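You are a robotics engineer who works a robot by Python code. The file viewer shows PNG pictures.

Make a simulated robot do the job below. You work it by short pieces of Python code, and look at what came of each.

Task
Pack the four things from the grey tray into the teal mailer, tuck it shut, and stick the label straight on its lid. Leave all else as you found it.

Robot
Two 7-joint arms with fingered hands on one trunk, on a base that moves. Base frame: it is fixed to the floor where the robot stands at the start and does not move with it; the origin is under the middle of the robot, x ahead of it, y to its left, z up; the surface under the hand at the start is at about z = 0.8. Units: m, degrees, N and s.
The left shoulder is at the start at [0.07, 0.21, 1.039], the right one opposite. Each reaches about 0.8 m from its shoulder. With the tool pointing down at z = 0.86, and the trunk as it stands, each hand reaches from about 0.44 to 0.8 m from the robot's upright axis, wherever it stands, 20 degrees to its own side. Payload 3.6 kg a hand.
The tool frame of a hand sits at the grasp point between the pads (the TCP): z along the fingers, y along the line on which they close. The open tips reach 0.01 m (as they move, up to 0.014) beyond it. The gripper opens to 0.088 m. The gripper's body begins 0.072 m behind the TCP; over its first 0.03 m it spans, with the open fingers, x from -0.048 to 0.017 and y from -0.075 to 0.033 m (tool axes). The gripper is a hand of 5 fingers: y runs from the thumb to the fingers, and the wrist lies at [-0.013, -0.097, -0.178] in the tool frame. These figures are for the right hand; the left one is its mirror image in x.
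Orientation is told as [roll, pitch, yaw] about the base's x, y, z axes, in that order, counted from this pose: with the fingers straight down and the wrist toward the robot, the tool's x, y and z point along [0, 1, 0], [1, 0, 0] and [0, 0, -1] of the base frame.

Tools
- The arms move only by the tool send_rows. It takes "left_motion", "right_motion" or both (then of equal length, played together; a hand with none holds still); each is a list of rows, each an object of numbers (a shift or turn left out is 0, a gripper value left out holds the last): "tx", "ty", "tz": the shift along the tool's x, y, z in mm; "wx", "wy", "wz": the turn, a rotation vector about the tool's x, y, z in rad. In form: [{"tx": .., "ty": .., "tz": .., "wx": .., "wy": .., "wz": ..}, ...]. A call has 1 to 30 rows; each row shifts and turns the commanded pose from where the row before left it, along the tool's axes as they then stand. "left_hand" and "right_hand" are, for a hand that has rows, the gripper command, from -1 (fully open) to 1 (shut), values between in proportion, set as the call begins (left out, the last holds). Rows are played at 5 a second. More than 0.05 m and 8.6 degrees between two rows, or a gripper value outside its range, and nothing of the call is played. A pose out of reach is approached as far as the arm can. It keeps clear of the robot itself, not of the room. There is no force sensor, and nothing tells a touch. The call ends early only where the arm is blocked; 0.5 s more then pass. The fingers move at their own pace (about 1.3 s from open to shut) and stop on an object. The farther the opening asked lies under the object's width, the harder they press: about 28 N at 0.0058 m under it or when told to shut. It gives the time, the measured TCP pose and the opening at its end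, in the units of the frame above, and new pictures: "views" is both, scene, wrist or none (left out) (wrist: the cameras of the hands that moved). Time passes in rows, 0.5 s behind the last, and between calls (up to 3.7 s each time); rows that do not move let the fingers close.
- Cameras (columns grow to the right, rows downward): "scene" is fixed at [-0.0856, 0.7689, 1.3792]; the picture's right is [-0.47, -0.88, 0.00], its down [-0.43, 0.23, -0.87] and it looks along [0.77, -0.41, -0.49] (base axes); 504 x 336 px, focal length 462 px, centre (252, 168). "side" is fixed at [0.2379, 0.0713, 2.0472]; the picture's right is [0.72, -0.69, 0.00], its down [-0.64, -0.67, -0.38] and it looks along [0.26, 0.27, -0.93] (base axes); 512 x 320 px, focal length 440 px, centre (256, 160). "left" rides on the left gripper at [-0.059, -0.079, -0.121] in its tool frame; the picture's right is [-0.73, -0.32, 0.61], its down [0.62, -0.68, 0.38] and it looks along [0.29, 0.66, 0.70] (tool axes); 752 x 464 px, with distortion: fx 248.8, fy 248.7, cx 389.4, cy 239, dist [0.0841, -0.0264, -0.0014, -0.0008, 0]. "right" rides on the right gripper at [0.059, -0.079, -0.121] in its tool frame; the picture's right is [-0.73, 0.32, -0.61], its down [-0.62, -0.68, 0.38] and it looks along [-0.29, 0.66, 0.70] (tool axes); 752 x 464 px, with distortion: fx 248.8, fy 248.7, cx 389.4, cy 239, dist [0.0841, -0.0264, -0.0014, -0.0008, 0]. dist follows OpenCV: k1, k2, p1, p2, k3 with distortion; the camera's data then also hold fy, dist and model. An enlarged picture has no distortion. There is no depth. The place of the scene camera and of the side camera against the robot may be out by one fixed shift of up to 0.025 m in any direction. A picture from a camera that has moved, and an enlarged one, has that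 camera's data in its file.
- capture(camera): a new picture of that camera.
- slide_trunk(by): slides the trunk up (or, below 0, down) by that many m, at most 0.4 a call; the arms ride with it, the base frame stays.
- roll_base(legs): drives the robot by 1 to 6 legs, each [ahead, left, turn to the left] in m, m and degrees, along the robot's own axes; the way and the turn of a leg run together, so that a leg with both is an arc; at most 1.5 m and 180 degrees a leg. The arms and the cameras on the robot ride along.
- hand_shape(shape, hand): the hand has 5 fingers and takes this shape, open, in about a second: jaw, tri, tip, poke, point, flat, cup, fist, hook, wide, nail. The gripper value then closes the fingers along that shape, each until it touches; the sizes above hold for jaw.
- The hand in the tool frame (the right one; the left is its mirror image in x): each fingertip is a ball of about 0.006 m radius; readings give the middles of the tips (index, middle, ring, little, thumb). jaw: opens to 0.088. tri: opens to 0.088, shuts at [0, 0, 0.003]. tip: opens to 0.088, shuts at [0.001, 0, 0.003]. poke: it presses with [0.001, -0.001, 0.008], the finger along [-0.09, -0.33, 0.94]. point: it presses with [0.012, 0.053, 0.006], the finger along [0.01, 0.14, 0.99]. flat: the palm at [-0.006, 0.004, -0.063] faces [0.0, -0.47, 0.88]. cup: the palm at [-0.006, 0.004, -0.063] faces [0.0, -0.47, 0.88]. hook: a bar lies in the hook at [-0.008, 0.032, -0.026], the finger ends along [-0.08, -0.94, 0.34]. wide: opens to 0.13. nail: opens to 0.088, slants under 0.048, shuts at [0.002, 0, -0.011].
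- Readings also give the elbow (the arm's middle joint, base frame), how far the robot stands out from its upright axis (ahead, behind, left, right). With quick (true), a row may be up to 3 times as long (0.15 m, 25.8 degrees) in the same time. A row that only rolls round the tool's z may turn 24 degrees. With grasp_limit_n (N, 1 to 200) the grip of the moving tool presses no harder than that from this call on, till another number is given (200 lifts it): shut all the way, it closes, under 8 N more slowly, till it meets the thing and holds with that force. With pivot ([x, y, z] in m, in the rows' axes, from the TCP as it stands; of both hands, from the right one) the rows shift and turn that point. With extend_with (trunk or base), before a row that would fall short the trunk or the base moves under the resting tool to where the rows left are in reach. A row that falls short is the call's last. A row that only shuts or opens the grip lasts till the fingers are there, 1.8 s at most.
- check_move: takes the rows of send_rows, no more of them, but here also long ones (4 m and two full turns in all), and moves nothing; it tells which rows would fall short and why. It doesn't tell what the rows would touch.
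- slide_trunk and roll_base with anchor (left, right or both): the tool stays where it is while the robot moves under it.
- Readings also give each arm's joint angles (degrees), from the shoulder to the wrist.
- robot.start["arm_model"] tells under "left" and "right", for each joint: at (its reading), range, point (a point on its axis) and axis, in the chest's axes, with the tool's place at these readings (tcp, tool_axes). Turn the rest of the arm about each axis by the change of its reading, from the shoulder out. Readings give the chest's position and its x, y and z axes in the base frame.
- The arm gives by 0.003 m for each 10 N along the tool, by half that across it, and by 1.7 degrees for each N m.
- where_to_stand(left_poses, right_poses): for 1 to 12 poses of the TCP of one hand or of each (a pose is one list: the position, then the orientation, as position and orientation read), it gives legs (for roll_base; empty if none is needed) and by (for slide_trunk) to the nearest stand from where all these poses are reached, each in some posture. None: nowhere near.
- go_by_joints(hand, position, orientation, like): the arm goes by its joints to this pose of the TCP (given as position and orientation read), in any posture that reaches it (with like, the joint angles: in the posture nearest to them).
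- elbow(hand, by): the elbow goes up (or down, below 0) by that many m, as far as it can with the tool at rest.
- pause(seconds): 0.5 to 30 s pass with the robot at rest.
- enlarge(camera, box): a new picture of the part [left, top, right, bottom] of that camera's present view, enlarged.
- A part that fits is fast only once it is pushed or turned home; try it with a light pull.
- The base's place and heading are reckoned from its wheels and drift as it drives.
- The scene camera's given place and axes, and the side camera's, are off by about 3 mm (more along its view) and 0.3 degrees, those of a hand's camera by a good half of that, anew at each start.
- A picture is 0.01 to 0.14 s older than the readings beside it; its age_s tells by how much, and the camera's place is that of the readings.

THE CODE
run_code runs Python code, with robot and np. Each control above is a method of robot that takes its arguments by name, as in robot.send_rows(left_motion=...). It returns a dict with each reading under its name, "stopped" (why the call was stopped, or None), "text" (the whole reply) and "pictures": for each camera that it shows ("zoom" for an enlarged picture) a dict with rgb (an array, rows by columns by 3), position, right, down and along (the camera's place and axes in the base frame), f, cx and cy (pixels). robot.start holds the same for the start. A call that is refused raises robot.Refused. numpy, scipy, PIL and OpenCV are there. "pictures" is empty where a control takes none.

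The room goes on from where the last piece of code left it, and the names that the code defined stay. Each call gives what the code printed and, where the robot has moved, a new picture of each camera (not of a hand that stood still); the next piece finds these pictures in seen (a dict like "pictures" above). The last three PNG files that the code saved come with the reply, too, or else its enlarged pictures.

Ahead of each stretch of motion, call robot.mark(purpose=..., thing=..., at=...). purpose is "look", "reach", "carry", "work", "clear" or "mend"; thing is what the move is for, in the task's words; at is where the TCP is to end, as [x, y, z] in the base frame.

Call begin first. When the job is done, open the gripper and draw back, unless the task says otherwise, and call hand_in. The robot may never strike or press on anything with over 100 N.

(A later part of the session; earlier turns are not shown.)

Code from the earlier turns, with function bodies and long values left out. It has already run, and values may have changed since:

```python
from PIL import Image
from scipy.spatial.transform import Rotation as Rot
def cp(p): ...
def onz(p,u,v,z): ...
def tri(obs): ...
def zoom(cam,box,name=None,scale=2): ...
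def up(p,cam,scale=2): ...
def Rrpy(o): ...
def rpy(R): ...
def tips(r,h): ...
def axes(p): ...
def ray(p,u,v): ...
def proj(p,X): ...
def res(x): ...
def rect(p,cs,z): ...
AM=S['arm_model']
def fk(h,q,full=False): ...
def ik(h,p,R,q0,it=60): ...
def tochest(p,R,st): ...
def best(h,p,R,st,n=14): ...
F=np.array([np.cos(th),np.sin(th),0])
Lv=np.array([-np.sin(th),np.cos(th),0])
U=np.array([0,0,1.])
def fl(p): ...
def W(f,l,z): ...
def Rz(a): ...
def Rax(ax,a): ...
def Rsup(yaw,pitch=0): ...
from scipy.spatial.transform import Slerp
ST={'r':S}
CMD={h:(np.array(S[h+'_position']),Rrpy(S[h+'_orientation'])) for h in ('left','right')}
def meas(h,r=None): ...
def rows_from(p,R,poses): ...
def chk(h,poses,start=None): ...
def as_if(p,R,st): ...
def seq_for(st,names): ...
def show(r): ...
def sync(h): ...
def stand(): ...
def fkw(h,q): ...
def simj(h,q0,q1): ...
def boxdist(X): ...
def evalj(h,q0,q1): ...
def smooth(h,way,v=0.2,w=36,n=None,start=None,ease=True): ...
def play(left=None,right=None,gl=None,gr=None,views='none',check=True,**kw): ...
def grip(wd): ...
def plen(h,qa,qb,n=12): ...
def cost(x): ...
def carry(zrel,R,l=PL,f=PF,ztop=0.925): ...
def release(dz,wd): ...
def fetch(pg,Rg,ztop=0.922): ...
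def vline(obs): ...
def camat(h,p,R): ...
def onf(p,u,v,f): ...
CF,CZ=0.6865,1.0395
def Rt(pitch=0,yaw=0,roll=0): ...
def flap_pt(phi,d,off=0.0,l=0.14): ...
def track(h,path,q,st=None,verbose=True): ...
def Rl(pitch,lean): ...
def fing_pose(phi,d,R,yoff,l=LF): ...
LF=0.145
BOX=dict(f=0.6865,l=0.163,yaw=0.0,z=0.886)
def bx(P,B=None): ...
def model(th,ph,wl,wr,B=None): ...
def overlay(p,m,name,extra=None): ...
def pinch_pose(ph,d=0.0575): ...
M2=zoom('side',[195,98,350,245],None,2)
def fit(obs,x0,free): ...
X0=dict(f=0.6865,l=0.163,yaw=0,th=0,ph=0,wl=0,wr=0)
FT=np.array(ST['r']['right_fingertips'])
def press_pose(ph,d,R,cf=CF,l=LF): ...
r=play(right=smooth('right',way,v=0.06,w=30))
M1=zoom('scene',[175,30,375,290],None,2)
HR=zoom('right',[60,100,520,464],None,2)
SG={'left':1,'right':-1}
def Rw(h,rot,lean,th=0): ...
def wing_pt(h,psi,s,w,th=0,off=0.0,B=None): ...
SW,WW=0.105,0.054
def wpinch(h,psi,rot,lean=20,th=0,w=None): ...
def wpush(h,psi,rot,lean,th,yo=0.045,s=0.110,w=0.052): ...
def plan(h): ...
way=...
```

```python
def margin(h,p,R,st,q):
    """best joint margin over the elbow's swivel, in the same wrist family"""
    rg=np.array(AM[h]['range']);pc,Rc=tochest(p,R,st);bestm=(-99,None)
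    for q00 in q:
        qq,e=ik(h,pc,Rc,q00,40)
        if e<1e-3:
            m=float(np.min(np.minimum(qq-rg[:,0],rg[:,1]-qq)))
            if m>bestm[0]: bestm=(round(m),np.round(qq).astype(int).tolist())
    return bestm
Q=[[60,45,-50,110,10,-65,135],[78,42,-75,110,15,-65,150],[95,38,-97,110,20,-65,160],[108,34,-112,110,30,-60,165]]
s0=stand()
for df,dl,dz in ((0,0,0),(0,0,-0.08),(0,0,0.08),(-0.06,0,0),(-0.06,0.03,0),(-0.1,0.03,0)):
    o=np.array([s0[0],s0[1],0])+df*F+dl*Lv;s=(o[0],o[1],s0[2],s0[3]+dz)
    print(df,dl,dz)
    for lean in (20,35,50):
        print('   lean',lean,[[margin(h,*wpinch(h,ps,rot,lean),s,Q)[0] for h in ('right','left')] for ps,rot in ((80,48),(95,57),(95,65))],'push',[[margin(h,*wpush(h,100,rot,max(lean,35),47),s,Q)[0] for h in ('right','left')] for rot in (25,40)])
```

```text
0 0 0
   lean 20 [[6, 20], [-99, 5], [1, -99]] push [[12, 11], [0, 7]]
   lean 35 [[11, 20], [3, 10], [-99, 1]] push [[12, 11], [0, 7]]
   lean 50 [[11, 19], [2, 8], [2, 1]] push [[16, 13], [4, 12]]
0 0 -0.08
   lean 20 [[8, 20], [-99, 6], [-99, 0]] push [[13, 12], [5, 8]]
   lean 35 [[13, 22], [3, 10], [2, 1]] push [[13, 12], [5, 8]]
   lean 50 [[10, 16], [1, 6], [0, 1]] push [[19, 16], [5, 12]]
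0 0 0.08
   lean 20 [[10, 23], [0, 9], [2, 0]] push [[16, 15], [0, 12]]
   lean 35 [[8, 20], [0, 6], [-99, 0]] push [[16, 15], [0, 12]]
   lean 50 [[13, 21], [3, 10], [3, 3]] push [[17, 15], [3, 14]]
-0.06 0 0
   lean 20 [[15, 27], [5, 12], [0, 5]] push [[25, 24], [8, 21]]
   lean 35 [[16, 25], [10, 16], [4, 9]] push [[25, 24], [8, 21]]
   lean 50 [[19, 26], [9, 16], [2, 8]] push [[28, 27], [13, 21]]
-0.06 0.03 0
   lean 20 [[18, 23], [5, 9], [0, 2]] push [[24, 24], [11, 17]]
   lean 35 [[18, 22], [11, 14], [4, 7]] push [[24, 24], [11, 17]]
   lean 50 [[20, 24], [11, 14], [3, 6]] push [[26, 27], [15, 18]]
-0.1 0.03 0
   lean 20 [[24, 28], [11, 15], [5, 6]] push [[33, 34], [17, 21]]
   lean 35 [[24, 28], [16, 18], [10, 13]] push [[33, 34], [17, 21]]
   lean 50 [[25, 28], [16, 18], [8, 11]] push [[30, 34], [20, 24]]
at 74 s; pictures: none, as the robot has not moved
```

```python
LW=32
def plan(h):
    sg=SG[h]
    if h=='right':
        way=[(W(0.565,0.135,0.985),Rl(-57,27)),(W(0.58,0.0,1.0),Slerp([0,1],Rot.from_matrix([Rl(-57,27),Rw(h,12,LW)]))(0.55).as_matrix())]
    else:
        way=[(W(0.53,0.46,0.975),Slerp([0,1],Rot.from_matrix([CMD[h][1],Rw(h,12,LW)]))(0.55).as_matrix())]
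    way+=[(W(0.655,0.163+sg*0.226,1.018),Rw(h,14,LW)),(W(0.689,0.163+sg*0.21,1.016),Rw(h,12,LW))]
    n=len(way)
    way+=[wpinch(h,ps,rot,LW) for ps,rot in ((0,10),(20,24),(40,36),(60,43),(80,46))]+[wpush(h,100,30,35,0),wpush(h,100,26,38,25),wpush(h,100,24,40,47)]
    return way,n
for h in ('right','left'):
    way,n=plan(h);print(h)
    for (p,R),o in zip(way,track(h,way,ST['r'][h+'_joint angles'])): print('  ',fl(p),*o)
    print(chk(h,way)[:230])
a={h+'_motion':rows_from(*CMD[h],([CMD[h]] if h=='left' else [])+plan(h)[0]) for h in ('left','right')}
print(robot.check_move(**a)['text'])
```

```text
right
   [0.565 0.135 0.985] [ 84.  34. -94. 124. -17. -69. 111.] 0.0001 12
   [0.58 0.   1.  ] [ 89.  61. -86. 124.  25. -40. 113.] 0.0 20
   [ 0.655 -0.063  1.018] [101.  58. -95.  94.  92. -30.  74.] 0.0 50
   [ 0.689 -0.047  1.016] [ 97.  50. -91.  84.  99. -31.  64.] 0.0002 50
   [ 0.688  -0.0044  0.9926] [ 95.  46. -92.  85.  93. -27.  70.] 0.0 54
   [ 0.6688 -0.0014  0.9926] [ 98.  49. -94. 100.  53. -36. 118.] 0.0001 44
   [0.6519 0.0079 0.9926] [ 95.  47. -90. 109.  37. -55. 137.] 0.0 26
   [0.6395 0.0223 0.9926] [ 96.  43. -91. 112.  33. -67. 146.] 0.0001 14
   [0.6329 0.0399 0.9926] [102.  39. -98. 113.  34. -71. 155.] 0.0001 10
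   [0.5923 0.0718 0.9936] [103.  43. -97. 118.  40. -60. 144.] 0.0 21
   [0.5496 0.0688 0.9614] [101.  47. -98. 127.  37. -61. 143.] 0.0 17
   [0.5269 0.0672 0.9207] [ 95.  48. -99. 131.  31. -62. 143.] 0.0 13
every row is in reach
right fingertips at the last pose, as now bent (base frame): [[0.529, 0.223, 0.921], [0.526, 0.213, 0.911], [0.527, 0.202, 0.902], [0.524, 0.182, 0.902], [0.436, 0.229, 0.918]]
left
   [0.53  0.46  0.975] [ 44.  79. -24. 105.  93. -64.  37.] 0.0002 17
   [0.655 0.389 1.018] [ 59.  53. -30.  84.  87. -58.  49.] 0.0 23
   [0.689 0.373 1.016] [ 67.  47. -37.  74.  89. -58.  43.] 0.0 23
   [0.688  0.3304 0.9926] [ 65.  46. -41.  78.  88. -53.  47.] 0.0001 28
   [0.6688 0.3274 0.9926] [ 64.  54. -47.  95.  65. -48.  80.] 0.0001 33
   [0.6519 0.3181 0.9926] [ 64.  55. -50. 107.  45. -56. 107.] 0.0 25
   [0.6395 0.3037 0.9926] [ 67.  54. -55. 113.  36. -65. 120.] 0.0 16
   [0.6329 0.2861 0.9926] [ 73.  53. -63. 116.  32. -69. 129.] 0.0001 12
   [0.5923 0.2542 0.9936] [ 77.  58. -66. 120.  45. -59. 118.] 0.0 22
   [0.5496 0.2572 0.9614] [ 74.  65. -68. 128.  45. -56. 117.] 0.0 16
   [0.5269 0.2588 0.9207] [ 69.  68. -71. 132.  40. -53. 118.] 0.0 12
every row is in reach
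left fingertips at the last pose, as now bent (base frame): [[0.463, 0.432, 0.923], [0.459, 0.439, 0.911], [0.451, 0.448, 0.903], [0.436, 0.462, 0.903], [0.386, 0.37, 0.919]]
every row is in reach
left fingertips at the last pose, as now bent (base frame): [[0.463, 0.432, 0.923], [0.459, 0.439, 0.911], [0.451, 0.448, 0.903], [0.436, 0.462, 0.903], [0.386, 0.37, 0.919]]
right fingertips at the last pose, as now bent (base frame): [[0.529, 0.223, 0.921], [0.526, 0.213, 0.911], [0.527, 0.202, 0.902], [0.524, 0.182, 0.902], [0.436, 0.229, 0.918]]
at 74 s; pictures: scene, side
```

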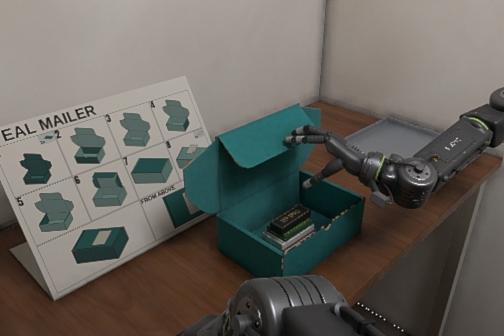

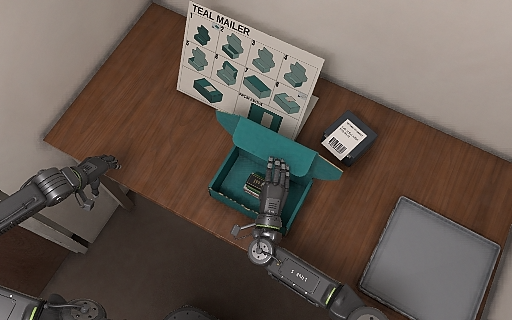

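```python
from scipy.spatial import cKDTree
def sample_poly(P,n=14):
    P=np.array(P);c=P.mean(0);out=[]
    for i in range(len(P)):
        a,b=P[i],P[(i+1)%len(P)];m=max(2,int(np.linalg.norm(b-a)/0.004))
        for t in np.linspace(0,1,m):
            e=a+(b-a)*t
            for u in np.linspace(0,1,n): out.append(c+(e-c)*u)
    return out
def cloud(th,ph,wl,wr,parts=('lid','flap','wl','wr','walls')):
    m=model(th,ph,wl,wr);pts_=[]
    for k in parts:
        if k=='walls':
            for a,b in (((0,.1237),(-.1575,.1237)),((0,.114),(-.1575,.114)),((-.1575,.1237),(-.1575,-.1237)),((0,-.1237),(-.1575,-.1237)),((0,-.114),(-.1575,-.114)),((0,.1237),(0,-.1237))):
                pts_+=sample_poly(bx([[*a,0],[*b,0],[*b,-.083],[*a,-.083]]))
        else: pts_+=sample_poly(m[k])
    return cKDTree(np.array(pts_))
def handpts(h,wd):
    m=-SG[h];y=wd/2+0.006;S_=[]
    def cap(a,b,r,nm):
        for t in np.linspace(0,1,5): S_.append((*(np.array(a)*(1-t)+np.array(b)*t),r,nm))
    for x,z,nm in ((0.005,0.003,'index'),(-0.009,0.003,'middle'),(-0.023,0,'ring'),(-0.036,-0.012,'little')):
        pip=(x,0.024+0.5*(y-0.006),z-0.03);cap((x,y,z),pip,0.0072,nm);cap(pip,(x,0.02,-0.07),0.009,nm)
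    mcp=(0,-0.036-0.2*y,-0.04);cap((0,-y,0.003),mcp,0.0078,'thumb');cap(mcp,(0,-0.045,-0.085),0.015,'thumb')
    for x in (0.0,-0.028): cap((x,0.012,-0.08),(x,-0.05,-0.118),0.019,'palm')
    cap((-0.013,-0.06,-0.13),(-0.013,-0.097,-0.178),0.045,'wrist');cap((0.059,-0.079,-0.121),(0.064,-0.09,-0.135),0.018,'cam')
    P=np.array([s[:3] for s in S_],float);P[:,0]*=m
    return P,np.array([s[3] for s in S_]),[s[4] for s in S_]
def clear(h,p,R,wd,tree):
    P,rad,nm=handpts(h,wd);d=tree.query(p+P@R.T)[0]-rad;i=d.argmin();return round(float(d[i]),3),nm[i]
tr=cloud(-3,108,0,0)
p,R=CMD['right']
wayR,n=plan('right');wayR=[(p+0.002*F-0.003*U,R,0.02)]+[(W(0.585,0.142,0.987),Rl(-59,26),0.09)]+wayR[:n];wayL,n=plan('left');wayL=wayL[:n]
wayR[-1]=(W(0.692,0.163-0.222,1.018),wayR[-1][1]);wayL[-1]=(W(0.692,0.163+0.222,1.018),wayL[-1][1])
wayR[-2]=(W(0.655,0.163-0.226,1.018),wayR[-2][1])
pr=smooth('right',wayR);pl=smooth('left',wayL,n=len(pr))
for a,b in zip(pr,pl): print(fl(a[0]),clear('right',*a,0.07,tr),fl(b[0]),clear('left',*b,0.07,tr))
```

```text
[0.617  0.145  0.9707] (-0.007, 'middle') [0.4121 0.5233 0.9238] (0.239, 'index')
[0.6158 0.145  0.9713] (-0.007, 'middle') [0.4285 0.5148 0.9318] (0.228, 'index')
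[0.6012 0.1441 0.9822] (-0.006, 'ring') [0.4461 0.5055 0.94  ] (0.218, 'index')
[0.5749 0.14   0.9861] (0.007, 'ring') [0.4644 0.4957 0.9481] (0.209, 'index')
[0.5613 0.1177 0.9855] (0.019, 'ring') [0.4832 0.4855 0.9562] (0.201, 'index')
[0.56   0.0887 0.9877] (0.02, 'middle') [0.5026 0.475  0.9642] (0.184, 'index')
[0.5626 0.0581 0.991 ] (0.022, 'index') [0.5225 0.4641 0.9721] (0.162, 'index')
[0.5685 0.0291 0.9949] (0.033, 'index') [0.5429 0.4524 0.9804] (0.14, 'index')
[0.5771 0.0055 0.9989] (0.049, 'index') [0.564  0.4389 0.9903] (0.117, 'index')
[ 0.5881 -0.0124  1.0032] (0.058, 'middle') [0.5858 0.4245 1.0004] (0.093, 'index')
[ 0.603  -0.0301  1.0089] (0.046, 'middle') [0.6083 0.4105 1.0094] (0.069, 'index')
[ 0.6219 -0.0465  1.0143] (0.037, 'index') [0.6317 0.3981 1.0157] (0.049, 'index')
[ 0.6452 -0.0594  1.0177] (0.036, 'index') [0.6559 0.3887 1.018 ] (0.039, 'index')
[ 0.6759 -0.0623  1.018 ] (0.043, 'index') [0.6814 0.3853 1.018 ] (0.044, 'index')
[ 0.692 -0.059  1.018] (0.04, 'thumb') [0.692 0.385 1.018] (0.04, 'thumb')
at 74 s; pictures: none, as the robot has not moved
```

```python
robot.mark(purpose='reach',thing='side wings of the mailer lid',at=[float(x) for x in wpinch('right',0,10,LW)[0]])
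r=play(left=pl,right=pr,gl=grip(0.056),gr=grip(0.056))
M1=zoom('scene',[160,30,380,290],None,2);overlay(M1,model(-2,108,0,0),'a.png')
def wov(p,m,name,extra=None): overlay(p,{k:v for k,v in m.items() if k not in('base',)},name,extra)
HR=zoom('right',[0,0,560,464],None,2);wov(HR,model(-2,108,0,0),'b.png')
HL=zoom('left',[192,0,752,464],None,2);wov(HL,model(-2,108,0,0),'c.png')
```

```text
t 79.1 stopped None base [-0.0134, 0.1119, 17.8] chest z 1.0431
left [0.5443, 0.5734, 1.0172] [0.6909 0.3844 1.0172] [-58.0, -0.2, 29.3] w 0.0547 q [64.3, 45.4, -30.1, 72.6, 85.7, -61.5, 41.5] elb [0.3034 0.5298 0.968 ]
right [0.6781, 0.1498, 1.0172] [ 0.6919 -0.0598  1.0172] [58.0, -0.1, 5.5] w 0.0567 q [105.8, 50.9, -103.4, 82.9, 111.4, -25.6, 56.6] elb [ 0.2991 -0.3173  1.0936]
left err [-1.137  -0.6065 -0.8   ] 0.22
right err [-0.1333 -0.8344 -0.8   ] 0.14
at 79 s; pictures: scene, right, left, side, a.png, b.png, c.png
```

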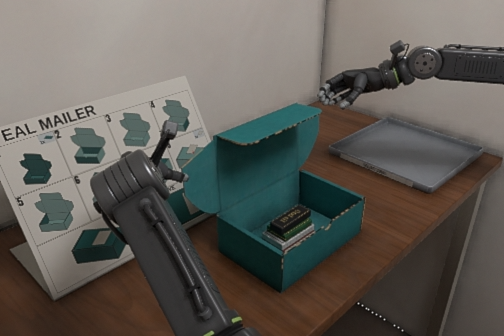

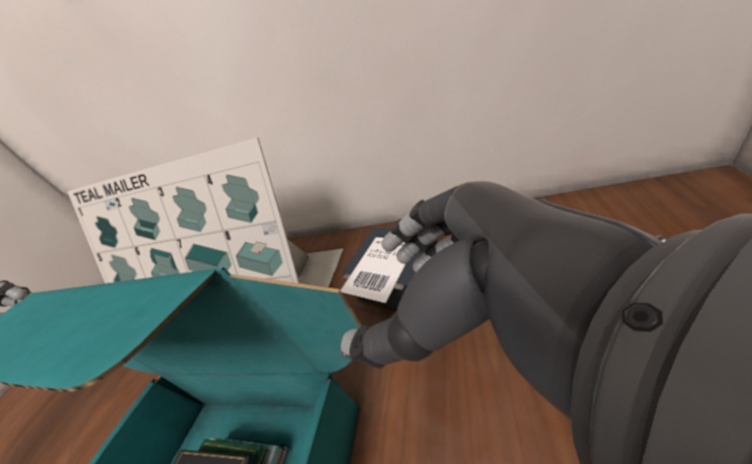

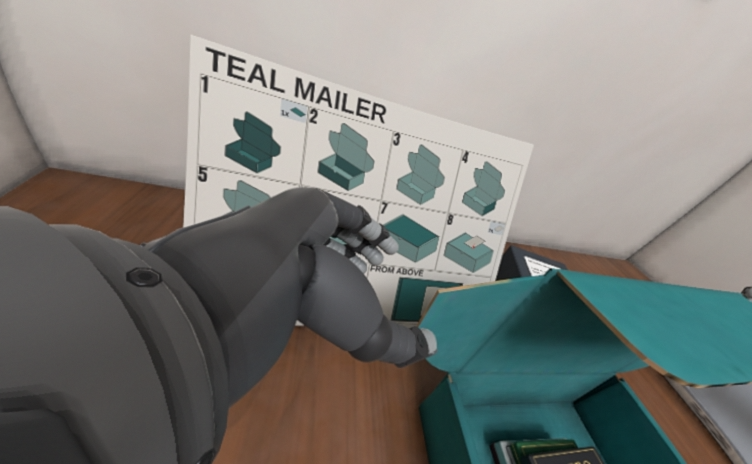

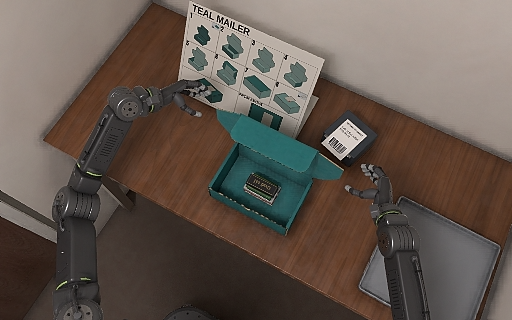

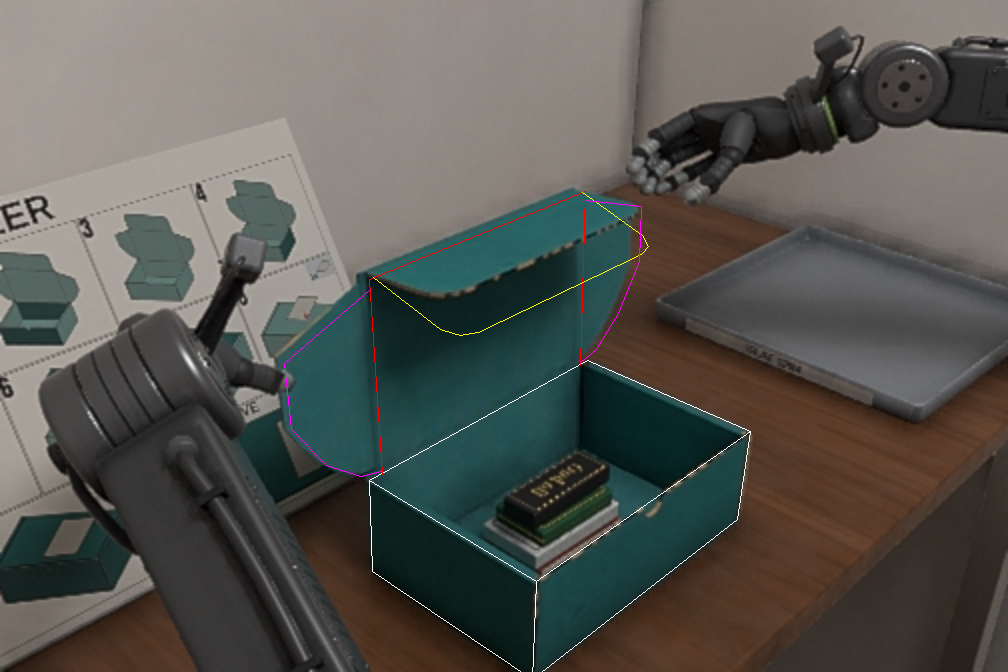

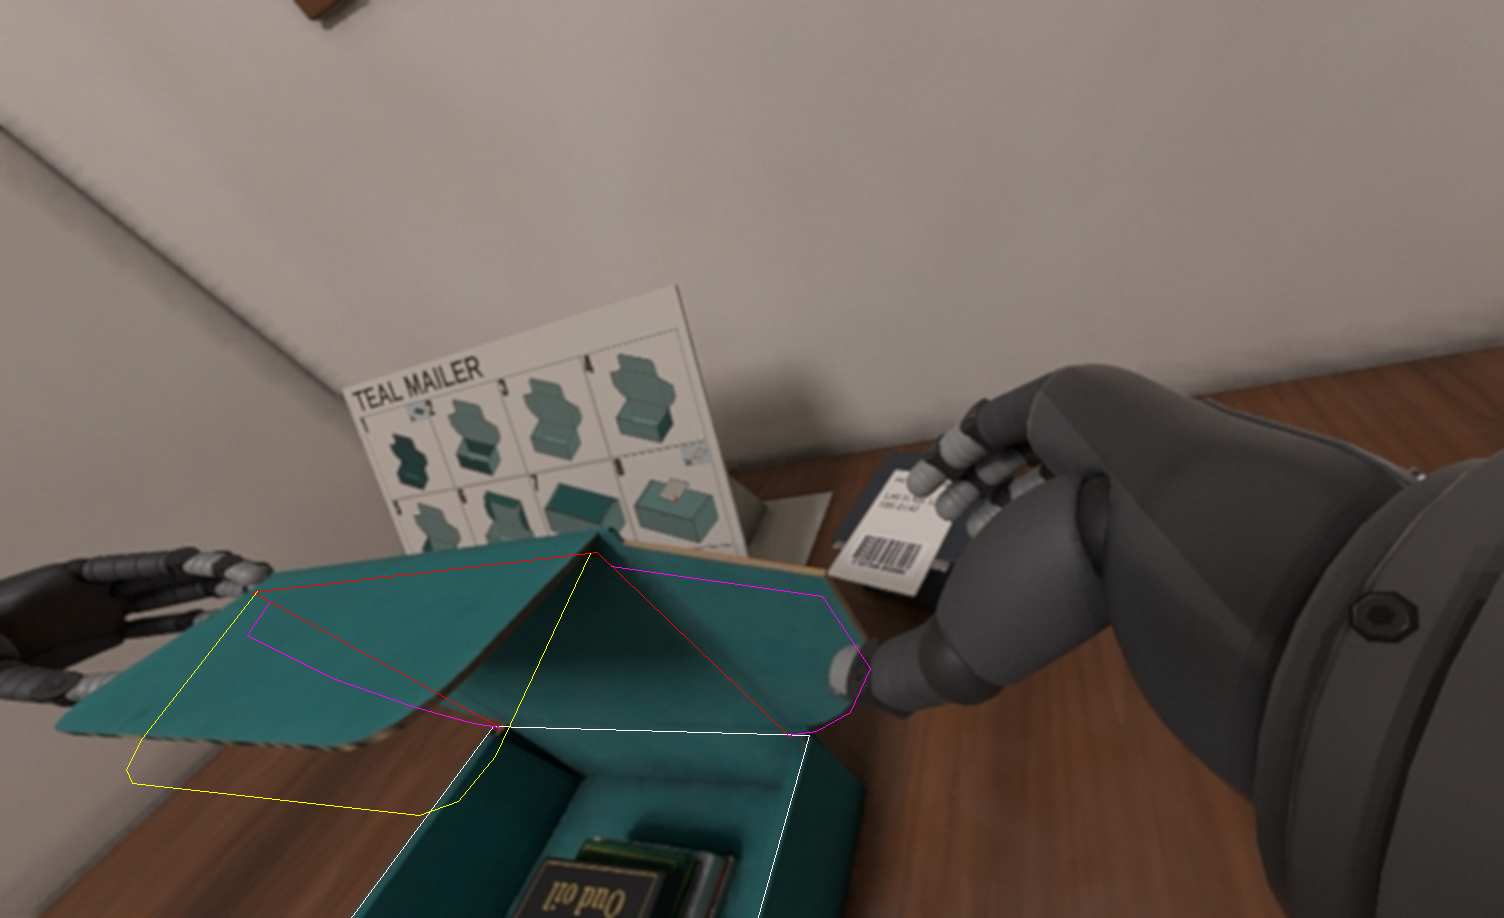

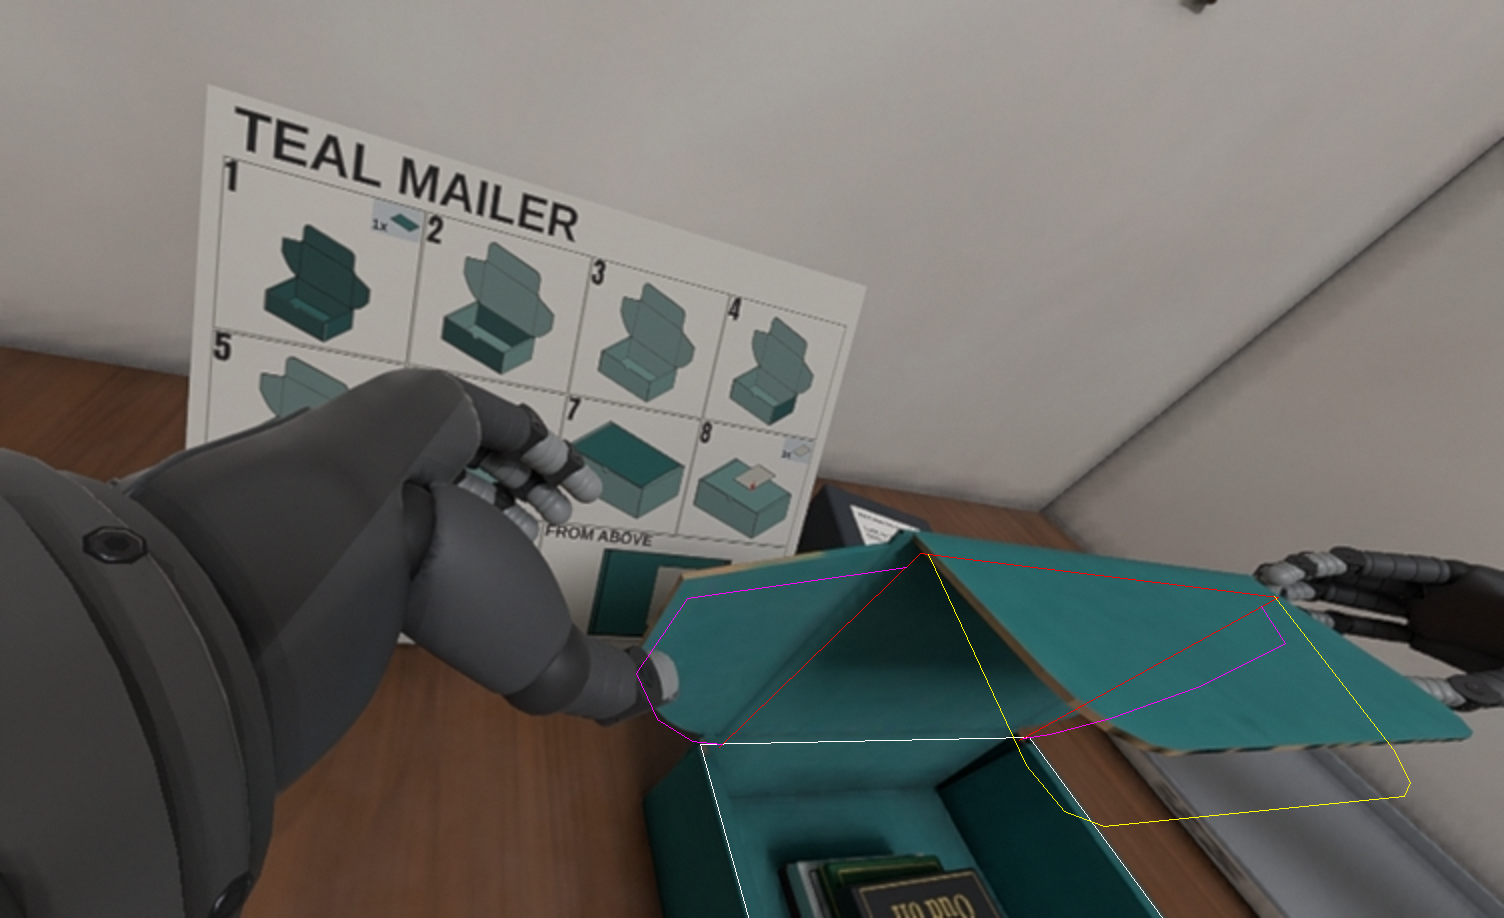

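```python
Xa=fit([(M1,360,273,'lid',1),(HR,830,573,'wr',1),(HL,682,574,'wl',1),(HR,610,532,'lid',2),(HL,908,535,'lid',1),(M1,442,296,'flap',3),(HR,345,748,'flap',4),(HL,1165,751,'flap',3),(HR,809,736,'rim',3),(HL,700,744,'rim',0)],X0,['th','ph','f','l'])
wov(HR,model(Xa['th'],Xa['ph'],0,0),'b.png')
print('wing tips',fl(tri([(HR,830,573),(M1,630,203)])[0]),fl(tri([(HL,682,574),(M1,276,356)])[0]))
LBp=zoom('right',[320,215,440,320],'a.png',1)
```

```text
{'f': 0.6867, 'l': 0.165, 'yaw': 0, 'th': -6.6879, 'ph': 92.5348, 'wl': 0, 'wr': 0} rms mm 3.18
wing tips [ 0.7019 -0.0238  1.0058] [0.6987 0.3511 1.0085]
at 79 s; pictures: b.png, a.png
```

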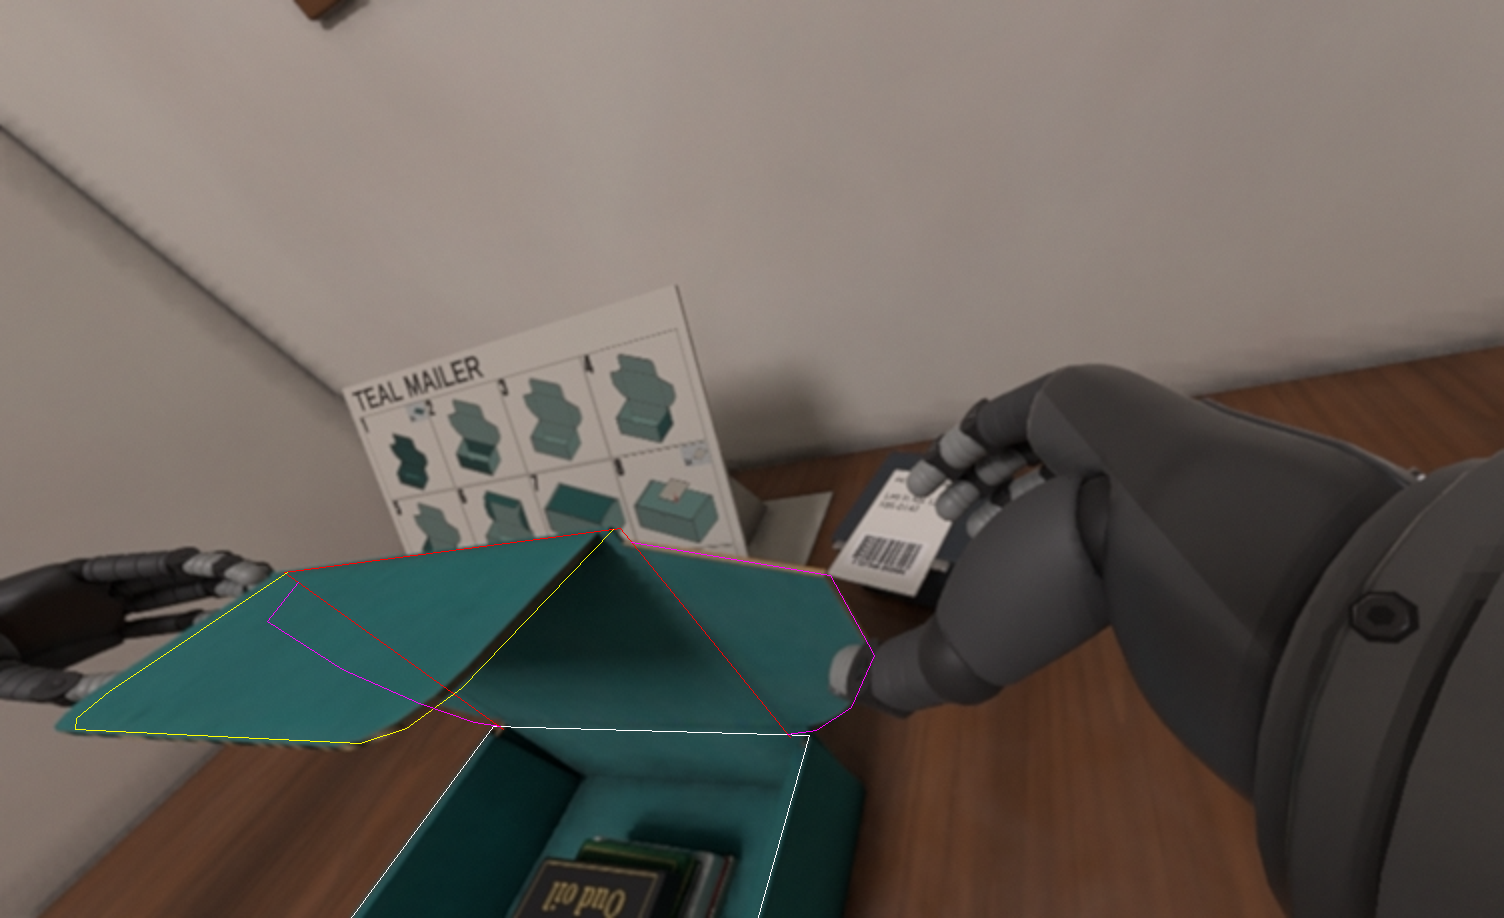

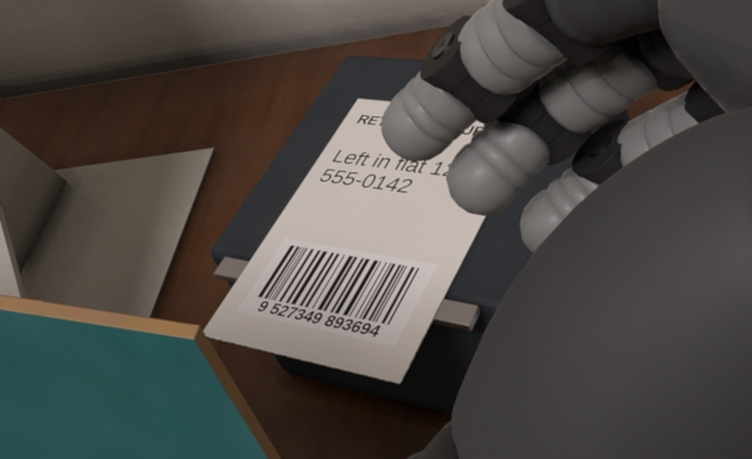

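```python
BOX['l']=0.1635
def both(fn,**kw):
    a=smooth('left',fn('left'),**kw);b=smooth('right',fn('right'),**kw);n=max(len(a),len(b))
    return dict(left=smooth('left',fn('left'),**{**kw,'n':n}),right=smooth('right',fn('right'),**{**kw,'n':n}))
def ftips(r):
    for h in ('left','right'): print(h,np.array([fl(x) for x in tips(r,h)]).round(4).tolist())
def look(th,ph,wl,wr):
    global M1,M2,HR,HL
    m=model(th,ph,wl,wr);tt=np.vstack([tips(ST['r'],h) for h in ('left','right')])
    M1=zoom('scene',[160,60,380,300],None,2);overlay(M1,m,'a.png',tt)
    M2=zoom('side',[190,95,360,245],None,2);overlay(M2,m,'b.png',tt)
    HR=zoom('right',[60,130,520,464],None,1);HL=zoom('left',[232,130,692,464],None,1)
    wov(HL,m,'l.png');wov(HR,m,'r.png')
    im=Image.new('RGB',(1504,460));im.paste(Image.open('l.png'),(0,0));im.paste(Image.open('r.png'),(752,0));im.save('c.png')
    import os;os.remove('l.png');os.remove('r.png')
r=play(**both(lambda h:[wpinch(h,0,10,LW,-6.5)],v=0.08))
robot.mark(purpose='work',thing='side wings of the mailer lid',at=[float(x) for x in wpinch('right',80,46,LW)[0]])
r=play(left=[CMD['left']],right=[CMD['right']],gl=1,gr=1,grasp_limit_n=8,check=False);ftips(r)
assert r['left_width']<0.006 and r['right_width']<0.006
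r=play(**both(lambda h:[wpinch(h,ps,rot,LW,th) for ps,rot,th in ((10,20,-6.5),(20,28,-6),(35,37,-5),(50,41,-4))],v=0.05,w=25));ftips(r)
look(0,92.5,40,40)
```

```text
t 80.7 stopped None base [-0.0134, 0.1119, 17.8] chest z 1.0408
left [0.5684, 0.5243, 0.9925] [0.6992 0.3303 0.9925] [-58.0, -0.1, 27.5] w 0.0547 q [62.9, 40.8, -32.6, 74.9, 81.7, -58.3, 44.7] elb [0.3173 0.5104 0.9507]
right [0.6691, 0.2052, 0.9903] [ 0.6998 -0.0043  0.9903] [58.0, 0.1, 7.2] w 0.0567 q [105.9, 43.8, -108.2, 82.3, 107.6, -19.8, 63.5] elb [ 0.3235 -0.2927  1.0947]
left err [-0.7369 -0.5194  0.5852] 0.14
right err [-0.0688 -0.4253 -1.6148] 0.22
t 83.5 stopped None base [-0.0134, 0.1119, 17.8] chest z 1.0407
left [0.5682, 0.5241, 0.9927] [0.6989 0.3302 0.9927] [-58.0, -0.2, 27.2] w 0.0 q [62.9, 40.8, -32.5, 75.0, 81.8, -58.3, 44.7] elb [0.3173 0.5104 0.9507]
right [0.6692, 0.2055, 0.9899] [ 0.7    -0.004   0.9899] [58.0, 0.0, 7.3] w 0.0 q [105.8, 43.8, -108.2, 82.3, 107.6, -19.7, 63.4] elb [ 0.3235 -0.2927  1.0947]
left err [-0.9875 -0.6504  0.7852] 0.28
right err [ 0.1163 -0.1689 -2.0148] 0.1
left [[0.7019, 0.3255, 0.9949], [0.7018, 0.3326, 0.9833], [0.7002, 0.3427, 0.9724], [0.6943, 0.358, 0.9675], [0.6897, 0.3268, 0.9912]]
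right [[0.7036, 0.0008, 0.9924], [0.7034, -0.0065, 0.981], [0.7008, -0.0158, 0.9689], [0.6968, -0.031, 0.9658], [0.6921, -0.0002, 0.9882]]
t 85.9 stopped None base [-0.0134, 0.1119, 17.8] chest z 1.0409
left [0.5263, 0.4944, 0.9955] [0.6501 0.3144 0.9955] [-58.1, -0.1, 58.6] w 0.0 q [54.7, 47.0, -35.6, 110.5, 35.6, -68.6, 105.6] elb [0.2796 0.5334 0.9299]
right [0.6193, 0.2057, 0.993] [0.6525 0.0111 0.993 ] [58.2, -0.4, -23.5] w 0.0 q [111.1, 43.2, -109.5, 110.1, 36.2, -55.3, 153.7] elb [ 0.3194 -0.2882  1.12  ]
left err [-2.3367  2.4485  0.2804] 0.24
right err [ 0.0746 -3.966  -2.2196] 0.46
left [[0.6572, 0.3119, 0.9981], [0.6503, 0.3179, 0.9866], [0.644, 0.3245, 0.9763], [0.6316, 0.3357, 0.9703], [0.6439, 0.3067, 0.994]]
right [[0.6601, 0.0123, 0.995], [0.6532, 0.0074, 0.9845], [0.6458, 0.0004, 0.9737], [0.6361, -0.0104, 0.9688], [0.6488, 0.017, 0.9923]]
at 86 s; pictures: scene, right, left, side, a.png, b.png, c.png
```

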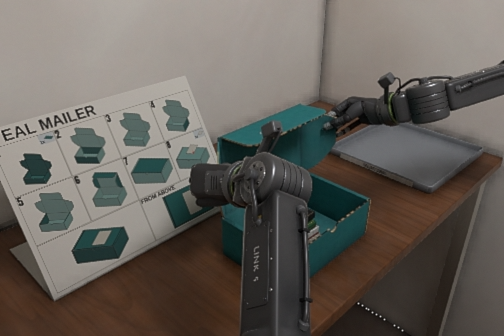

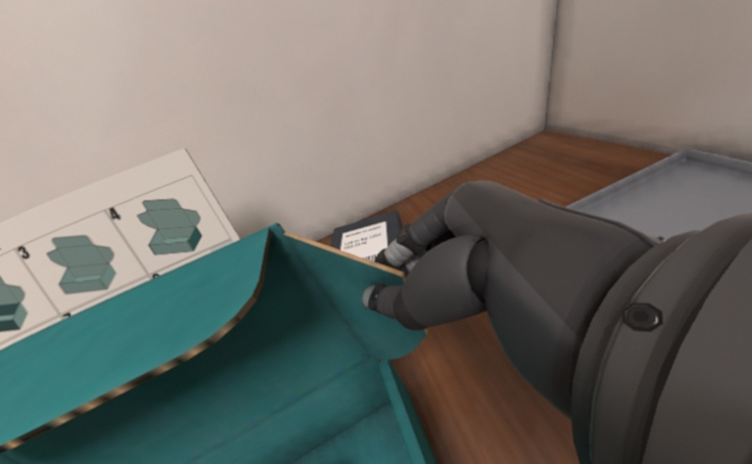

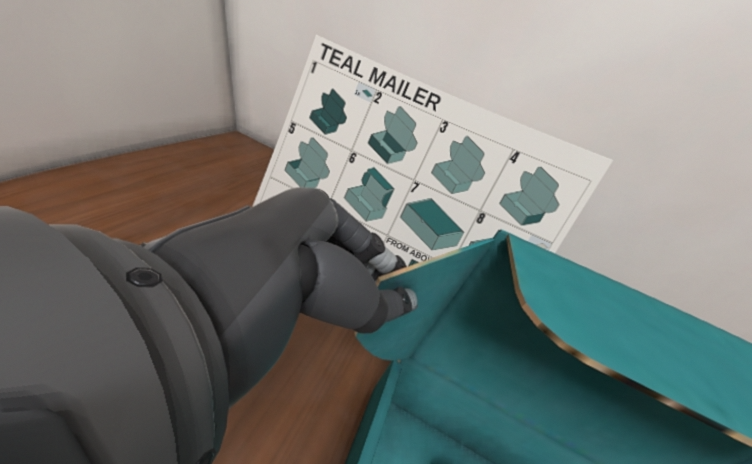

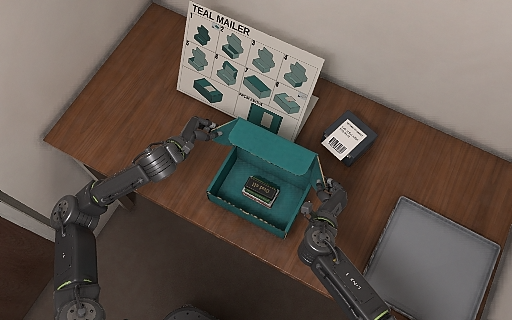

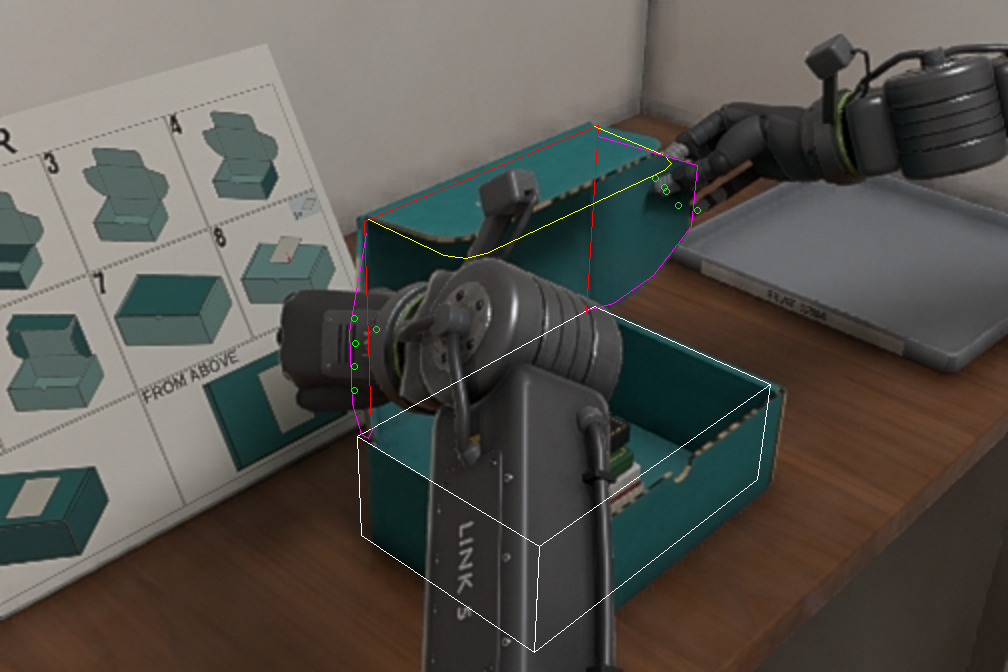

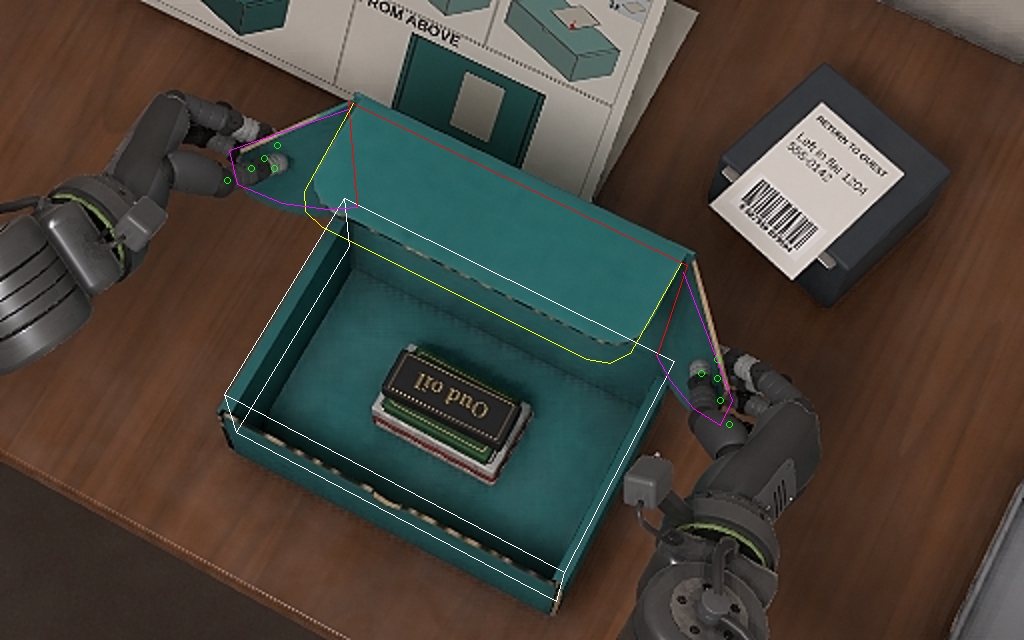

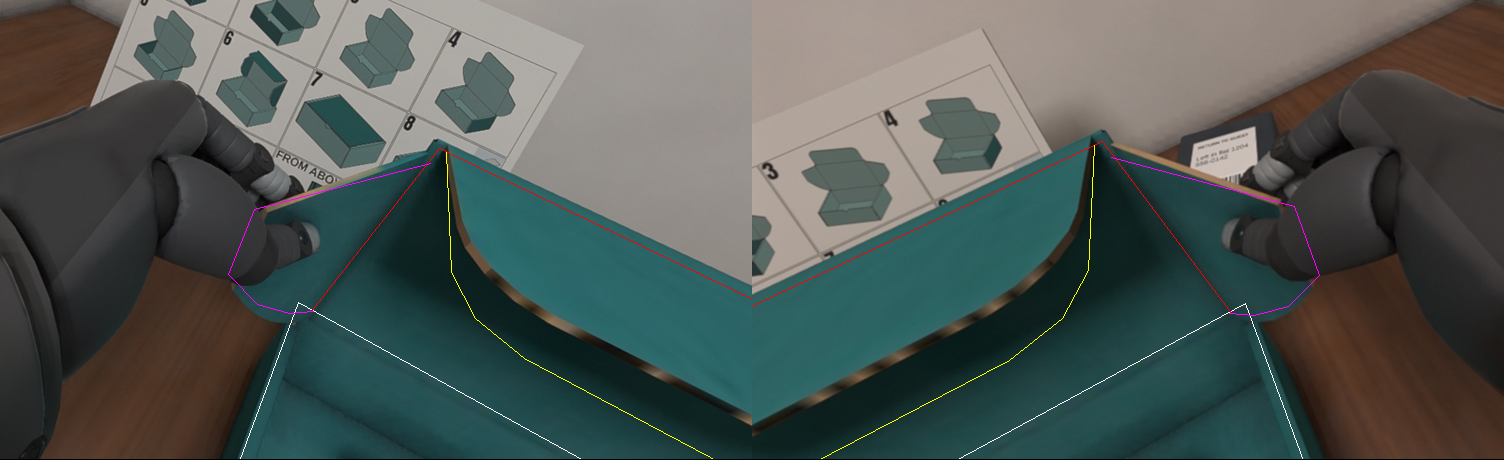

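```python
X0=dict(f=0.6865,l=0.1635,yaw=0,th=0,ph=92,wl=45,wr=45)
Xa=fit([(M2,219,409,'rim',1),(M2,556,587,'rim',2),(M1,785,391,'rim',2),(M2,355,95,'lid',1),(M2,694,256,'lid',2),(M2,240,151,'wl',1),(M2,727,397,'wr',1),(M1,358,218,'lid',1),(HL,262,212,'wl',1),(HR,1283-752,202,'wr',1),(HL,436,141,'lid',1),(HR,1106-752,132,'lid',2),(M1,450,241,'flap',3),(HL,298,322,'rim',0)],X0,['th','ph','f','l','yaw','wl','wr'])
B=dict(f=Xa['f'],l=Xa['l'],yaw=Xa['yaw'],z=BOX['z'])
m=model(Xa['th'],Xa['ph'],Xa['wl'],Xa['wr'],B);overlay(M1,m,'a.png');overlay(M2,m,'b.png');wov(HR,m,'c.png')
```

```text
{'f': 0.6751, 'l': 0.1632, 'yaw': -0.3773, 'th': -7.884, 'ph': 95.435, 'wl': 46.924, 'wr': 44.8034} rms mm 2.59
at 86 s; pictures: a.png, b.png, c.png
```

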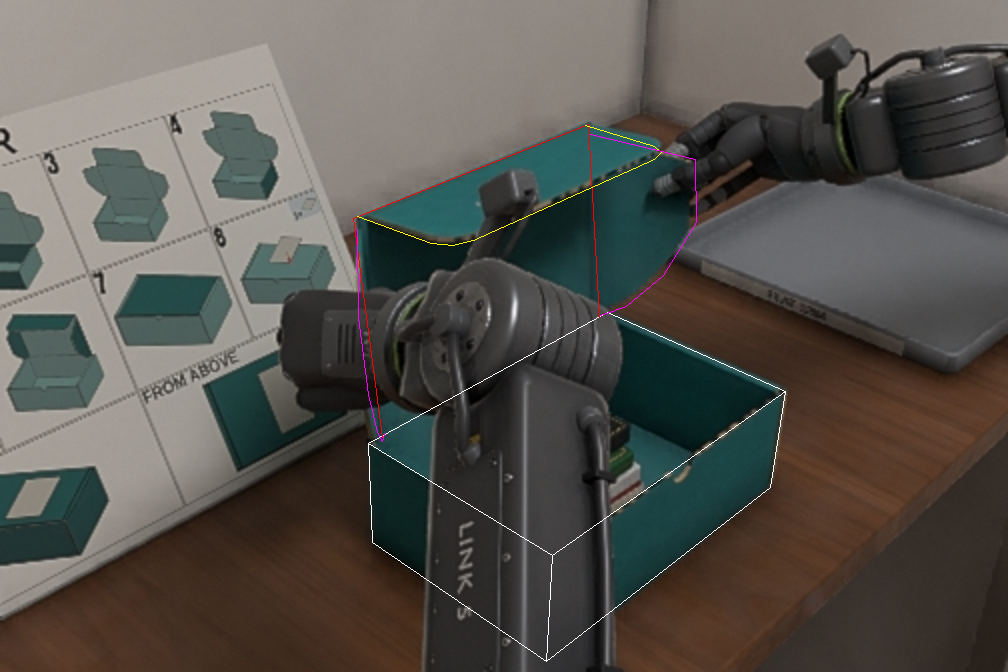

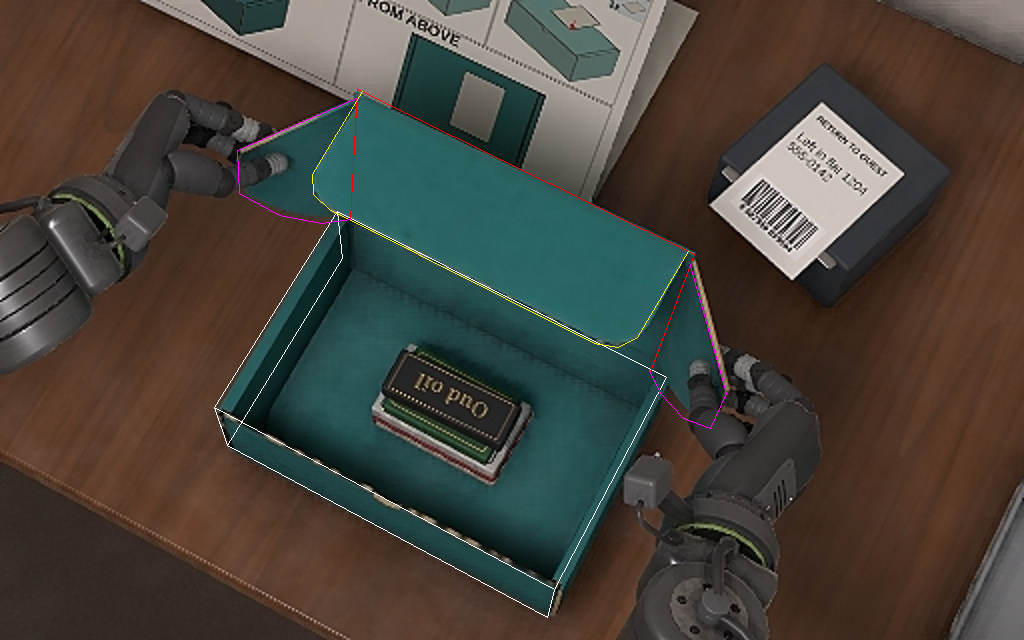

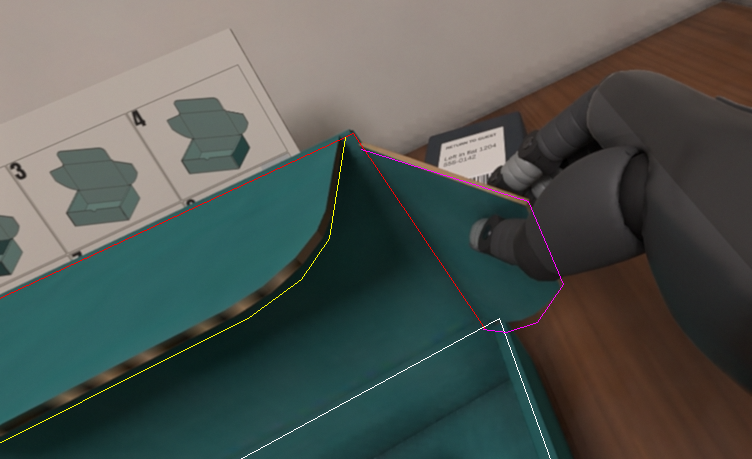

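```python
BOX.update(f=0.6751,l=0.1632,yaw=-0.3)
for h in ('left','right'): print(h,fl(wpinch(h,46,41,LW,-8)[0]),fl(meas(h)[0]),fl(CMD[h][0]))
def wp2(h,ps,rot):
    p,R=wpinch(h,ps,rot,LW,-8);return p+wpinch_off[h]*max(0,1-(ps-46)/60),R
wpinch_off={h:np.array([0,0,1.])*(CMD[h][0]-wpinch(h,46,41,LW,-8)[0]) for h in ('left','right')};print(wpinch_off)
r=play(**both(lambda h:[wp2(h,ps,rot) for ps,rot in ((60,44),(70,45),(82,46))],v=0.045,w=25));ftips(r)
look(-8,93,80,80)
```

```text
left [0.6519 0.3146 0.997 ] [0.6501 0.3144 0.9955] [0.6524 0.3119 0.9952]
right [0.6503 0.0121 0.997 ] [0.6525 0.0111 0.993 ] [0.6524 0.0151 0.9952]
{'left': array([ 0.    , -0.    , -0.0018]), 'right': array([ 0.    ,  0.    , -0.0018])}
t 87.6 stopped None base [-0.0134, 0.1119, 17.8] chest z 1.0412
left [0.5203, 0.4651, 0.998] [0.6356 0.2882 0.998 ] [-58.2, -0.2, 64.4] w 0.0 q [59.1, 45.6, -42.8, 116.0, 28.1, -77.5, 117.6] elb [0.2937 0.5282 0.9378]
right [0.5965, 0.2274, 0.9987] [0.6372 0.0386 0.9987] [58.1, -0.5, -29.7] w 0.0015 q [111.0, 37.3, -107.6, 112.7, 36.3, -68.0, 160.8] elb [ 0.3361 -0.2608  1.1238]
left err [-1.3617  3.6058 -0.3083] 1.04
right err [ 1.5053 -3.5646  0.3917] 1.21
left [[0.645, 0.2878, 1.0007], [0.6355, 0.2918, 0.9891], [0.6268, 0.2962, 0.9791], [0.6151, 0.3076, 0.9727], [0.6313, 0.2802, 0.9987]]
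right [[0.6479, 0.0374, 1.0006], [0.6391, 0.0333, 0.9893], [0.6279, 0.0292, 0.9799], [0.6186, 0.019, 0.9746], [0.6339, 0.0464, 1.0]]
at 88 s; pictures: scene, right, left, side, a.png, b.png, c.png
```

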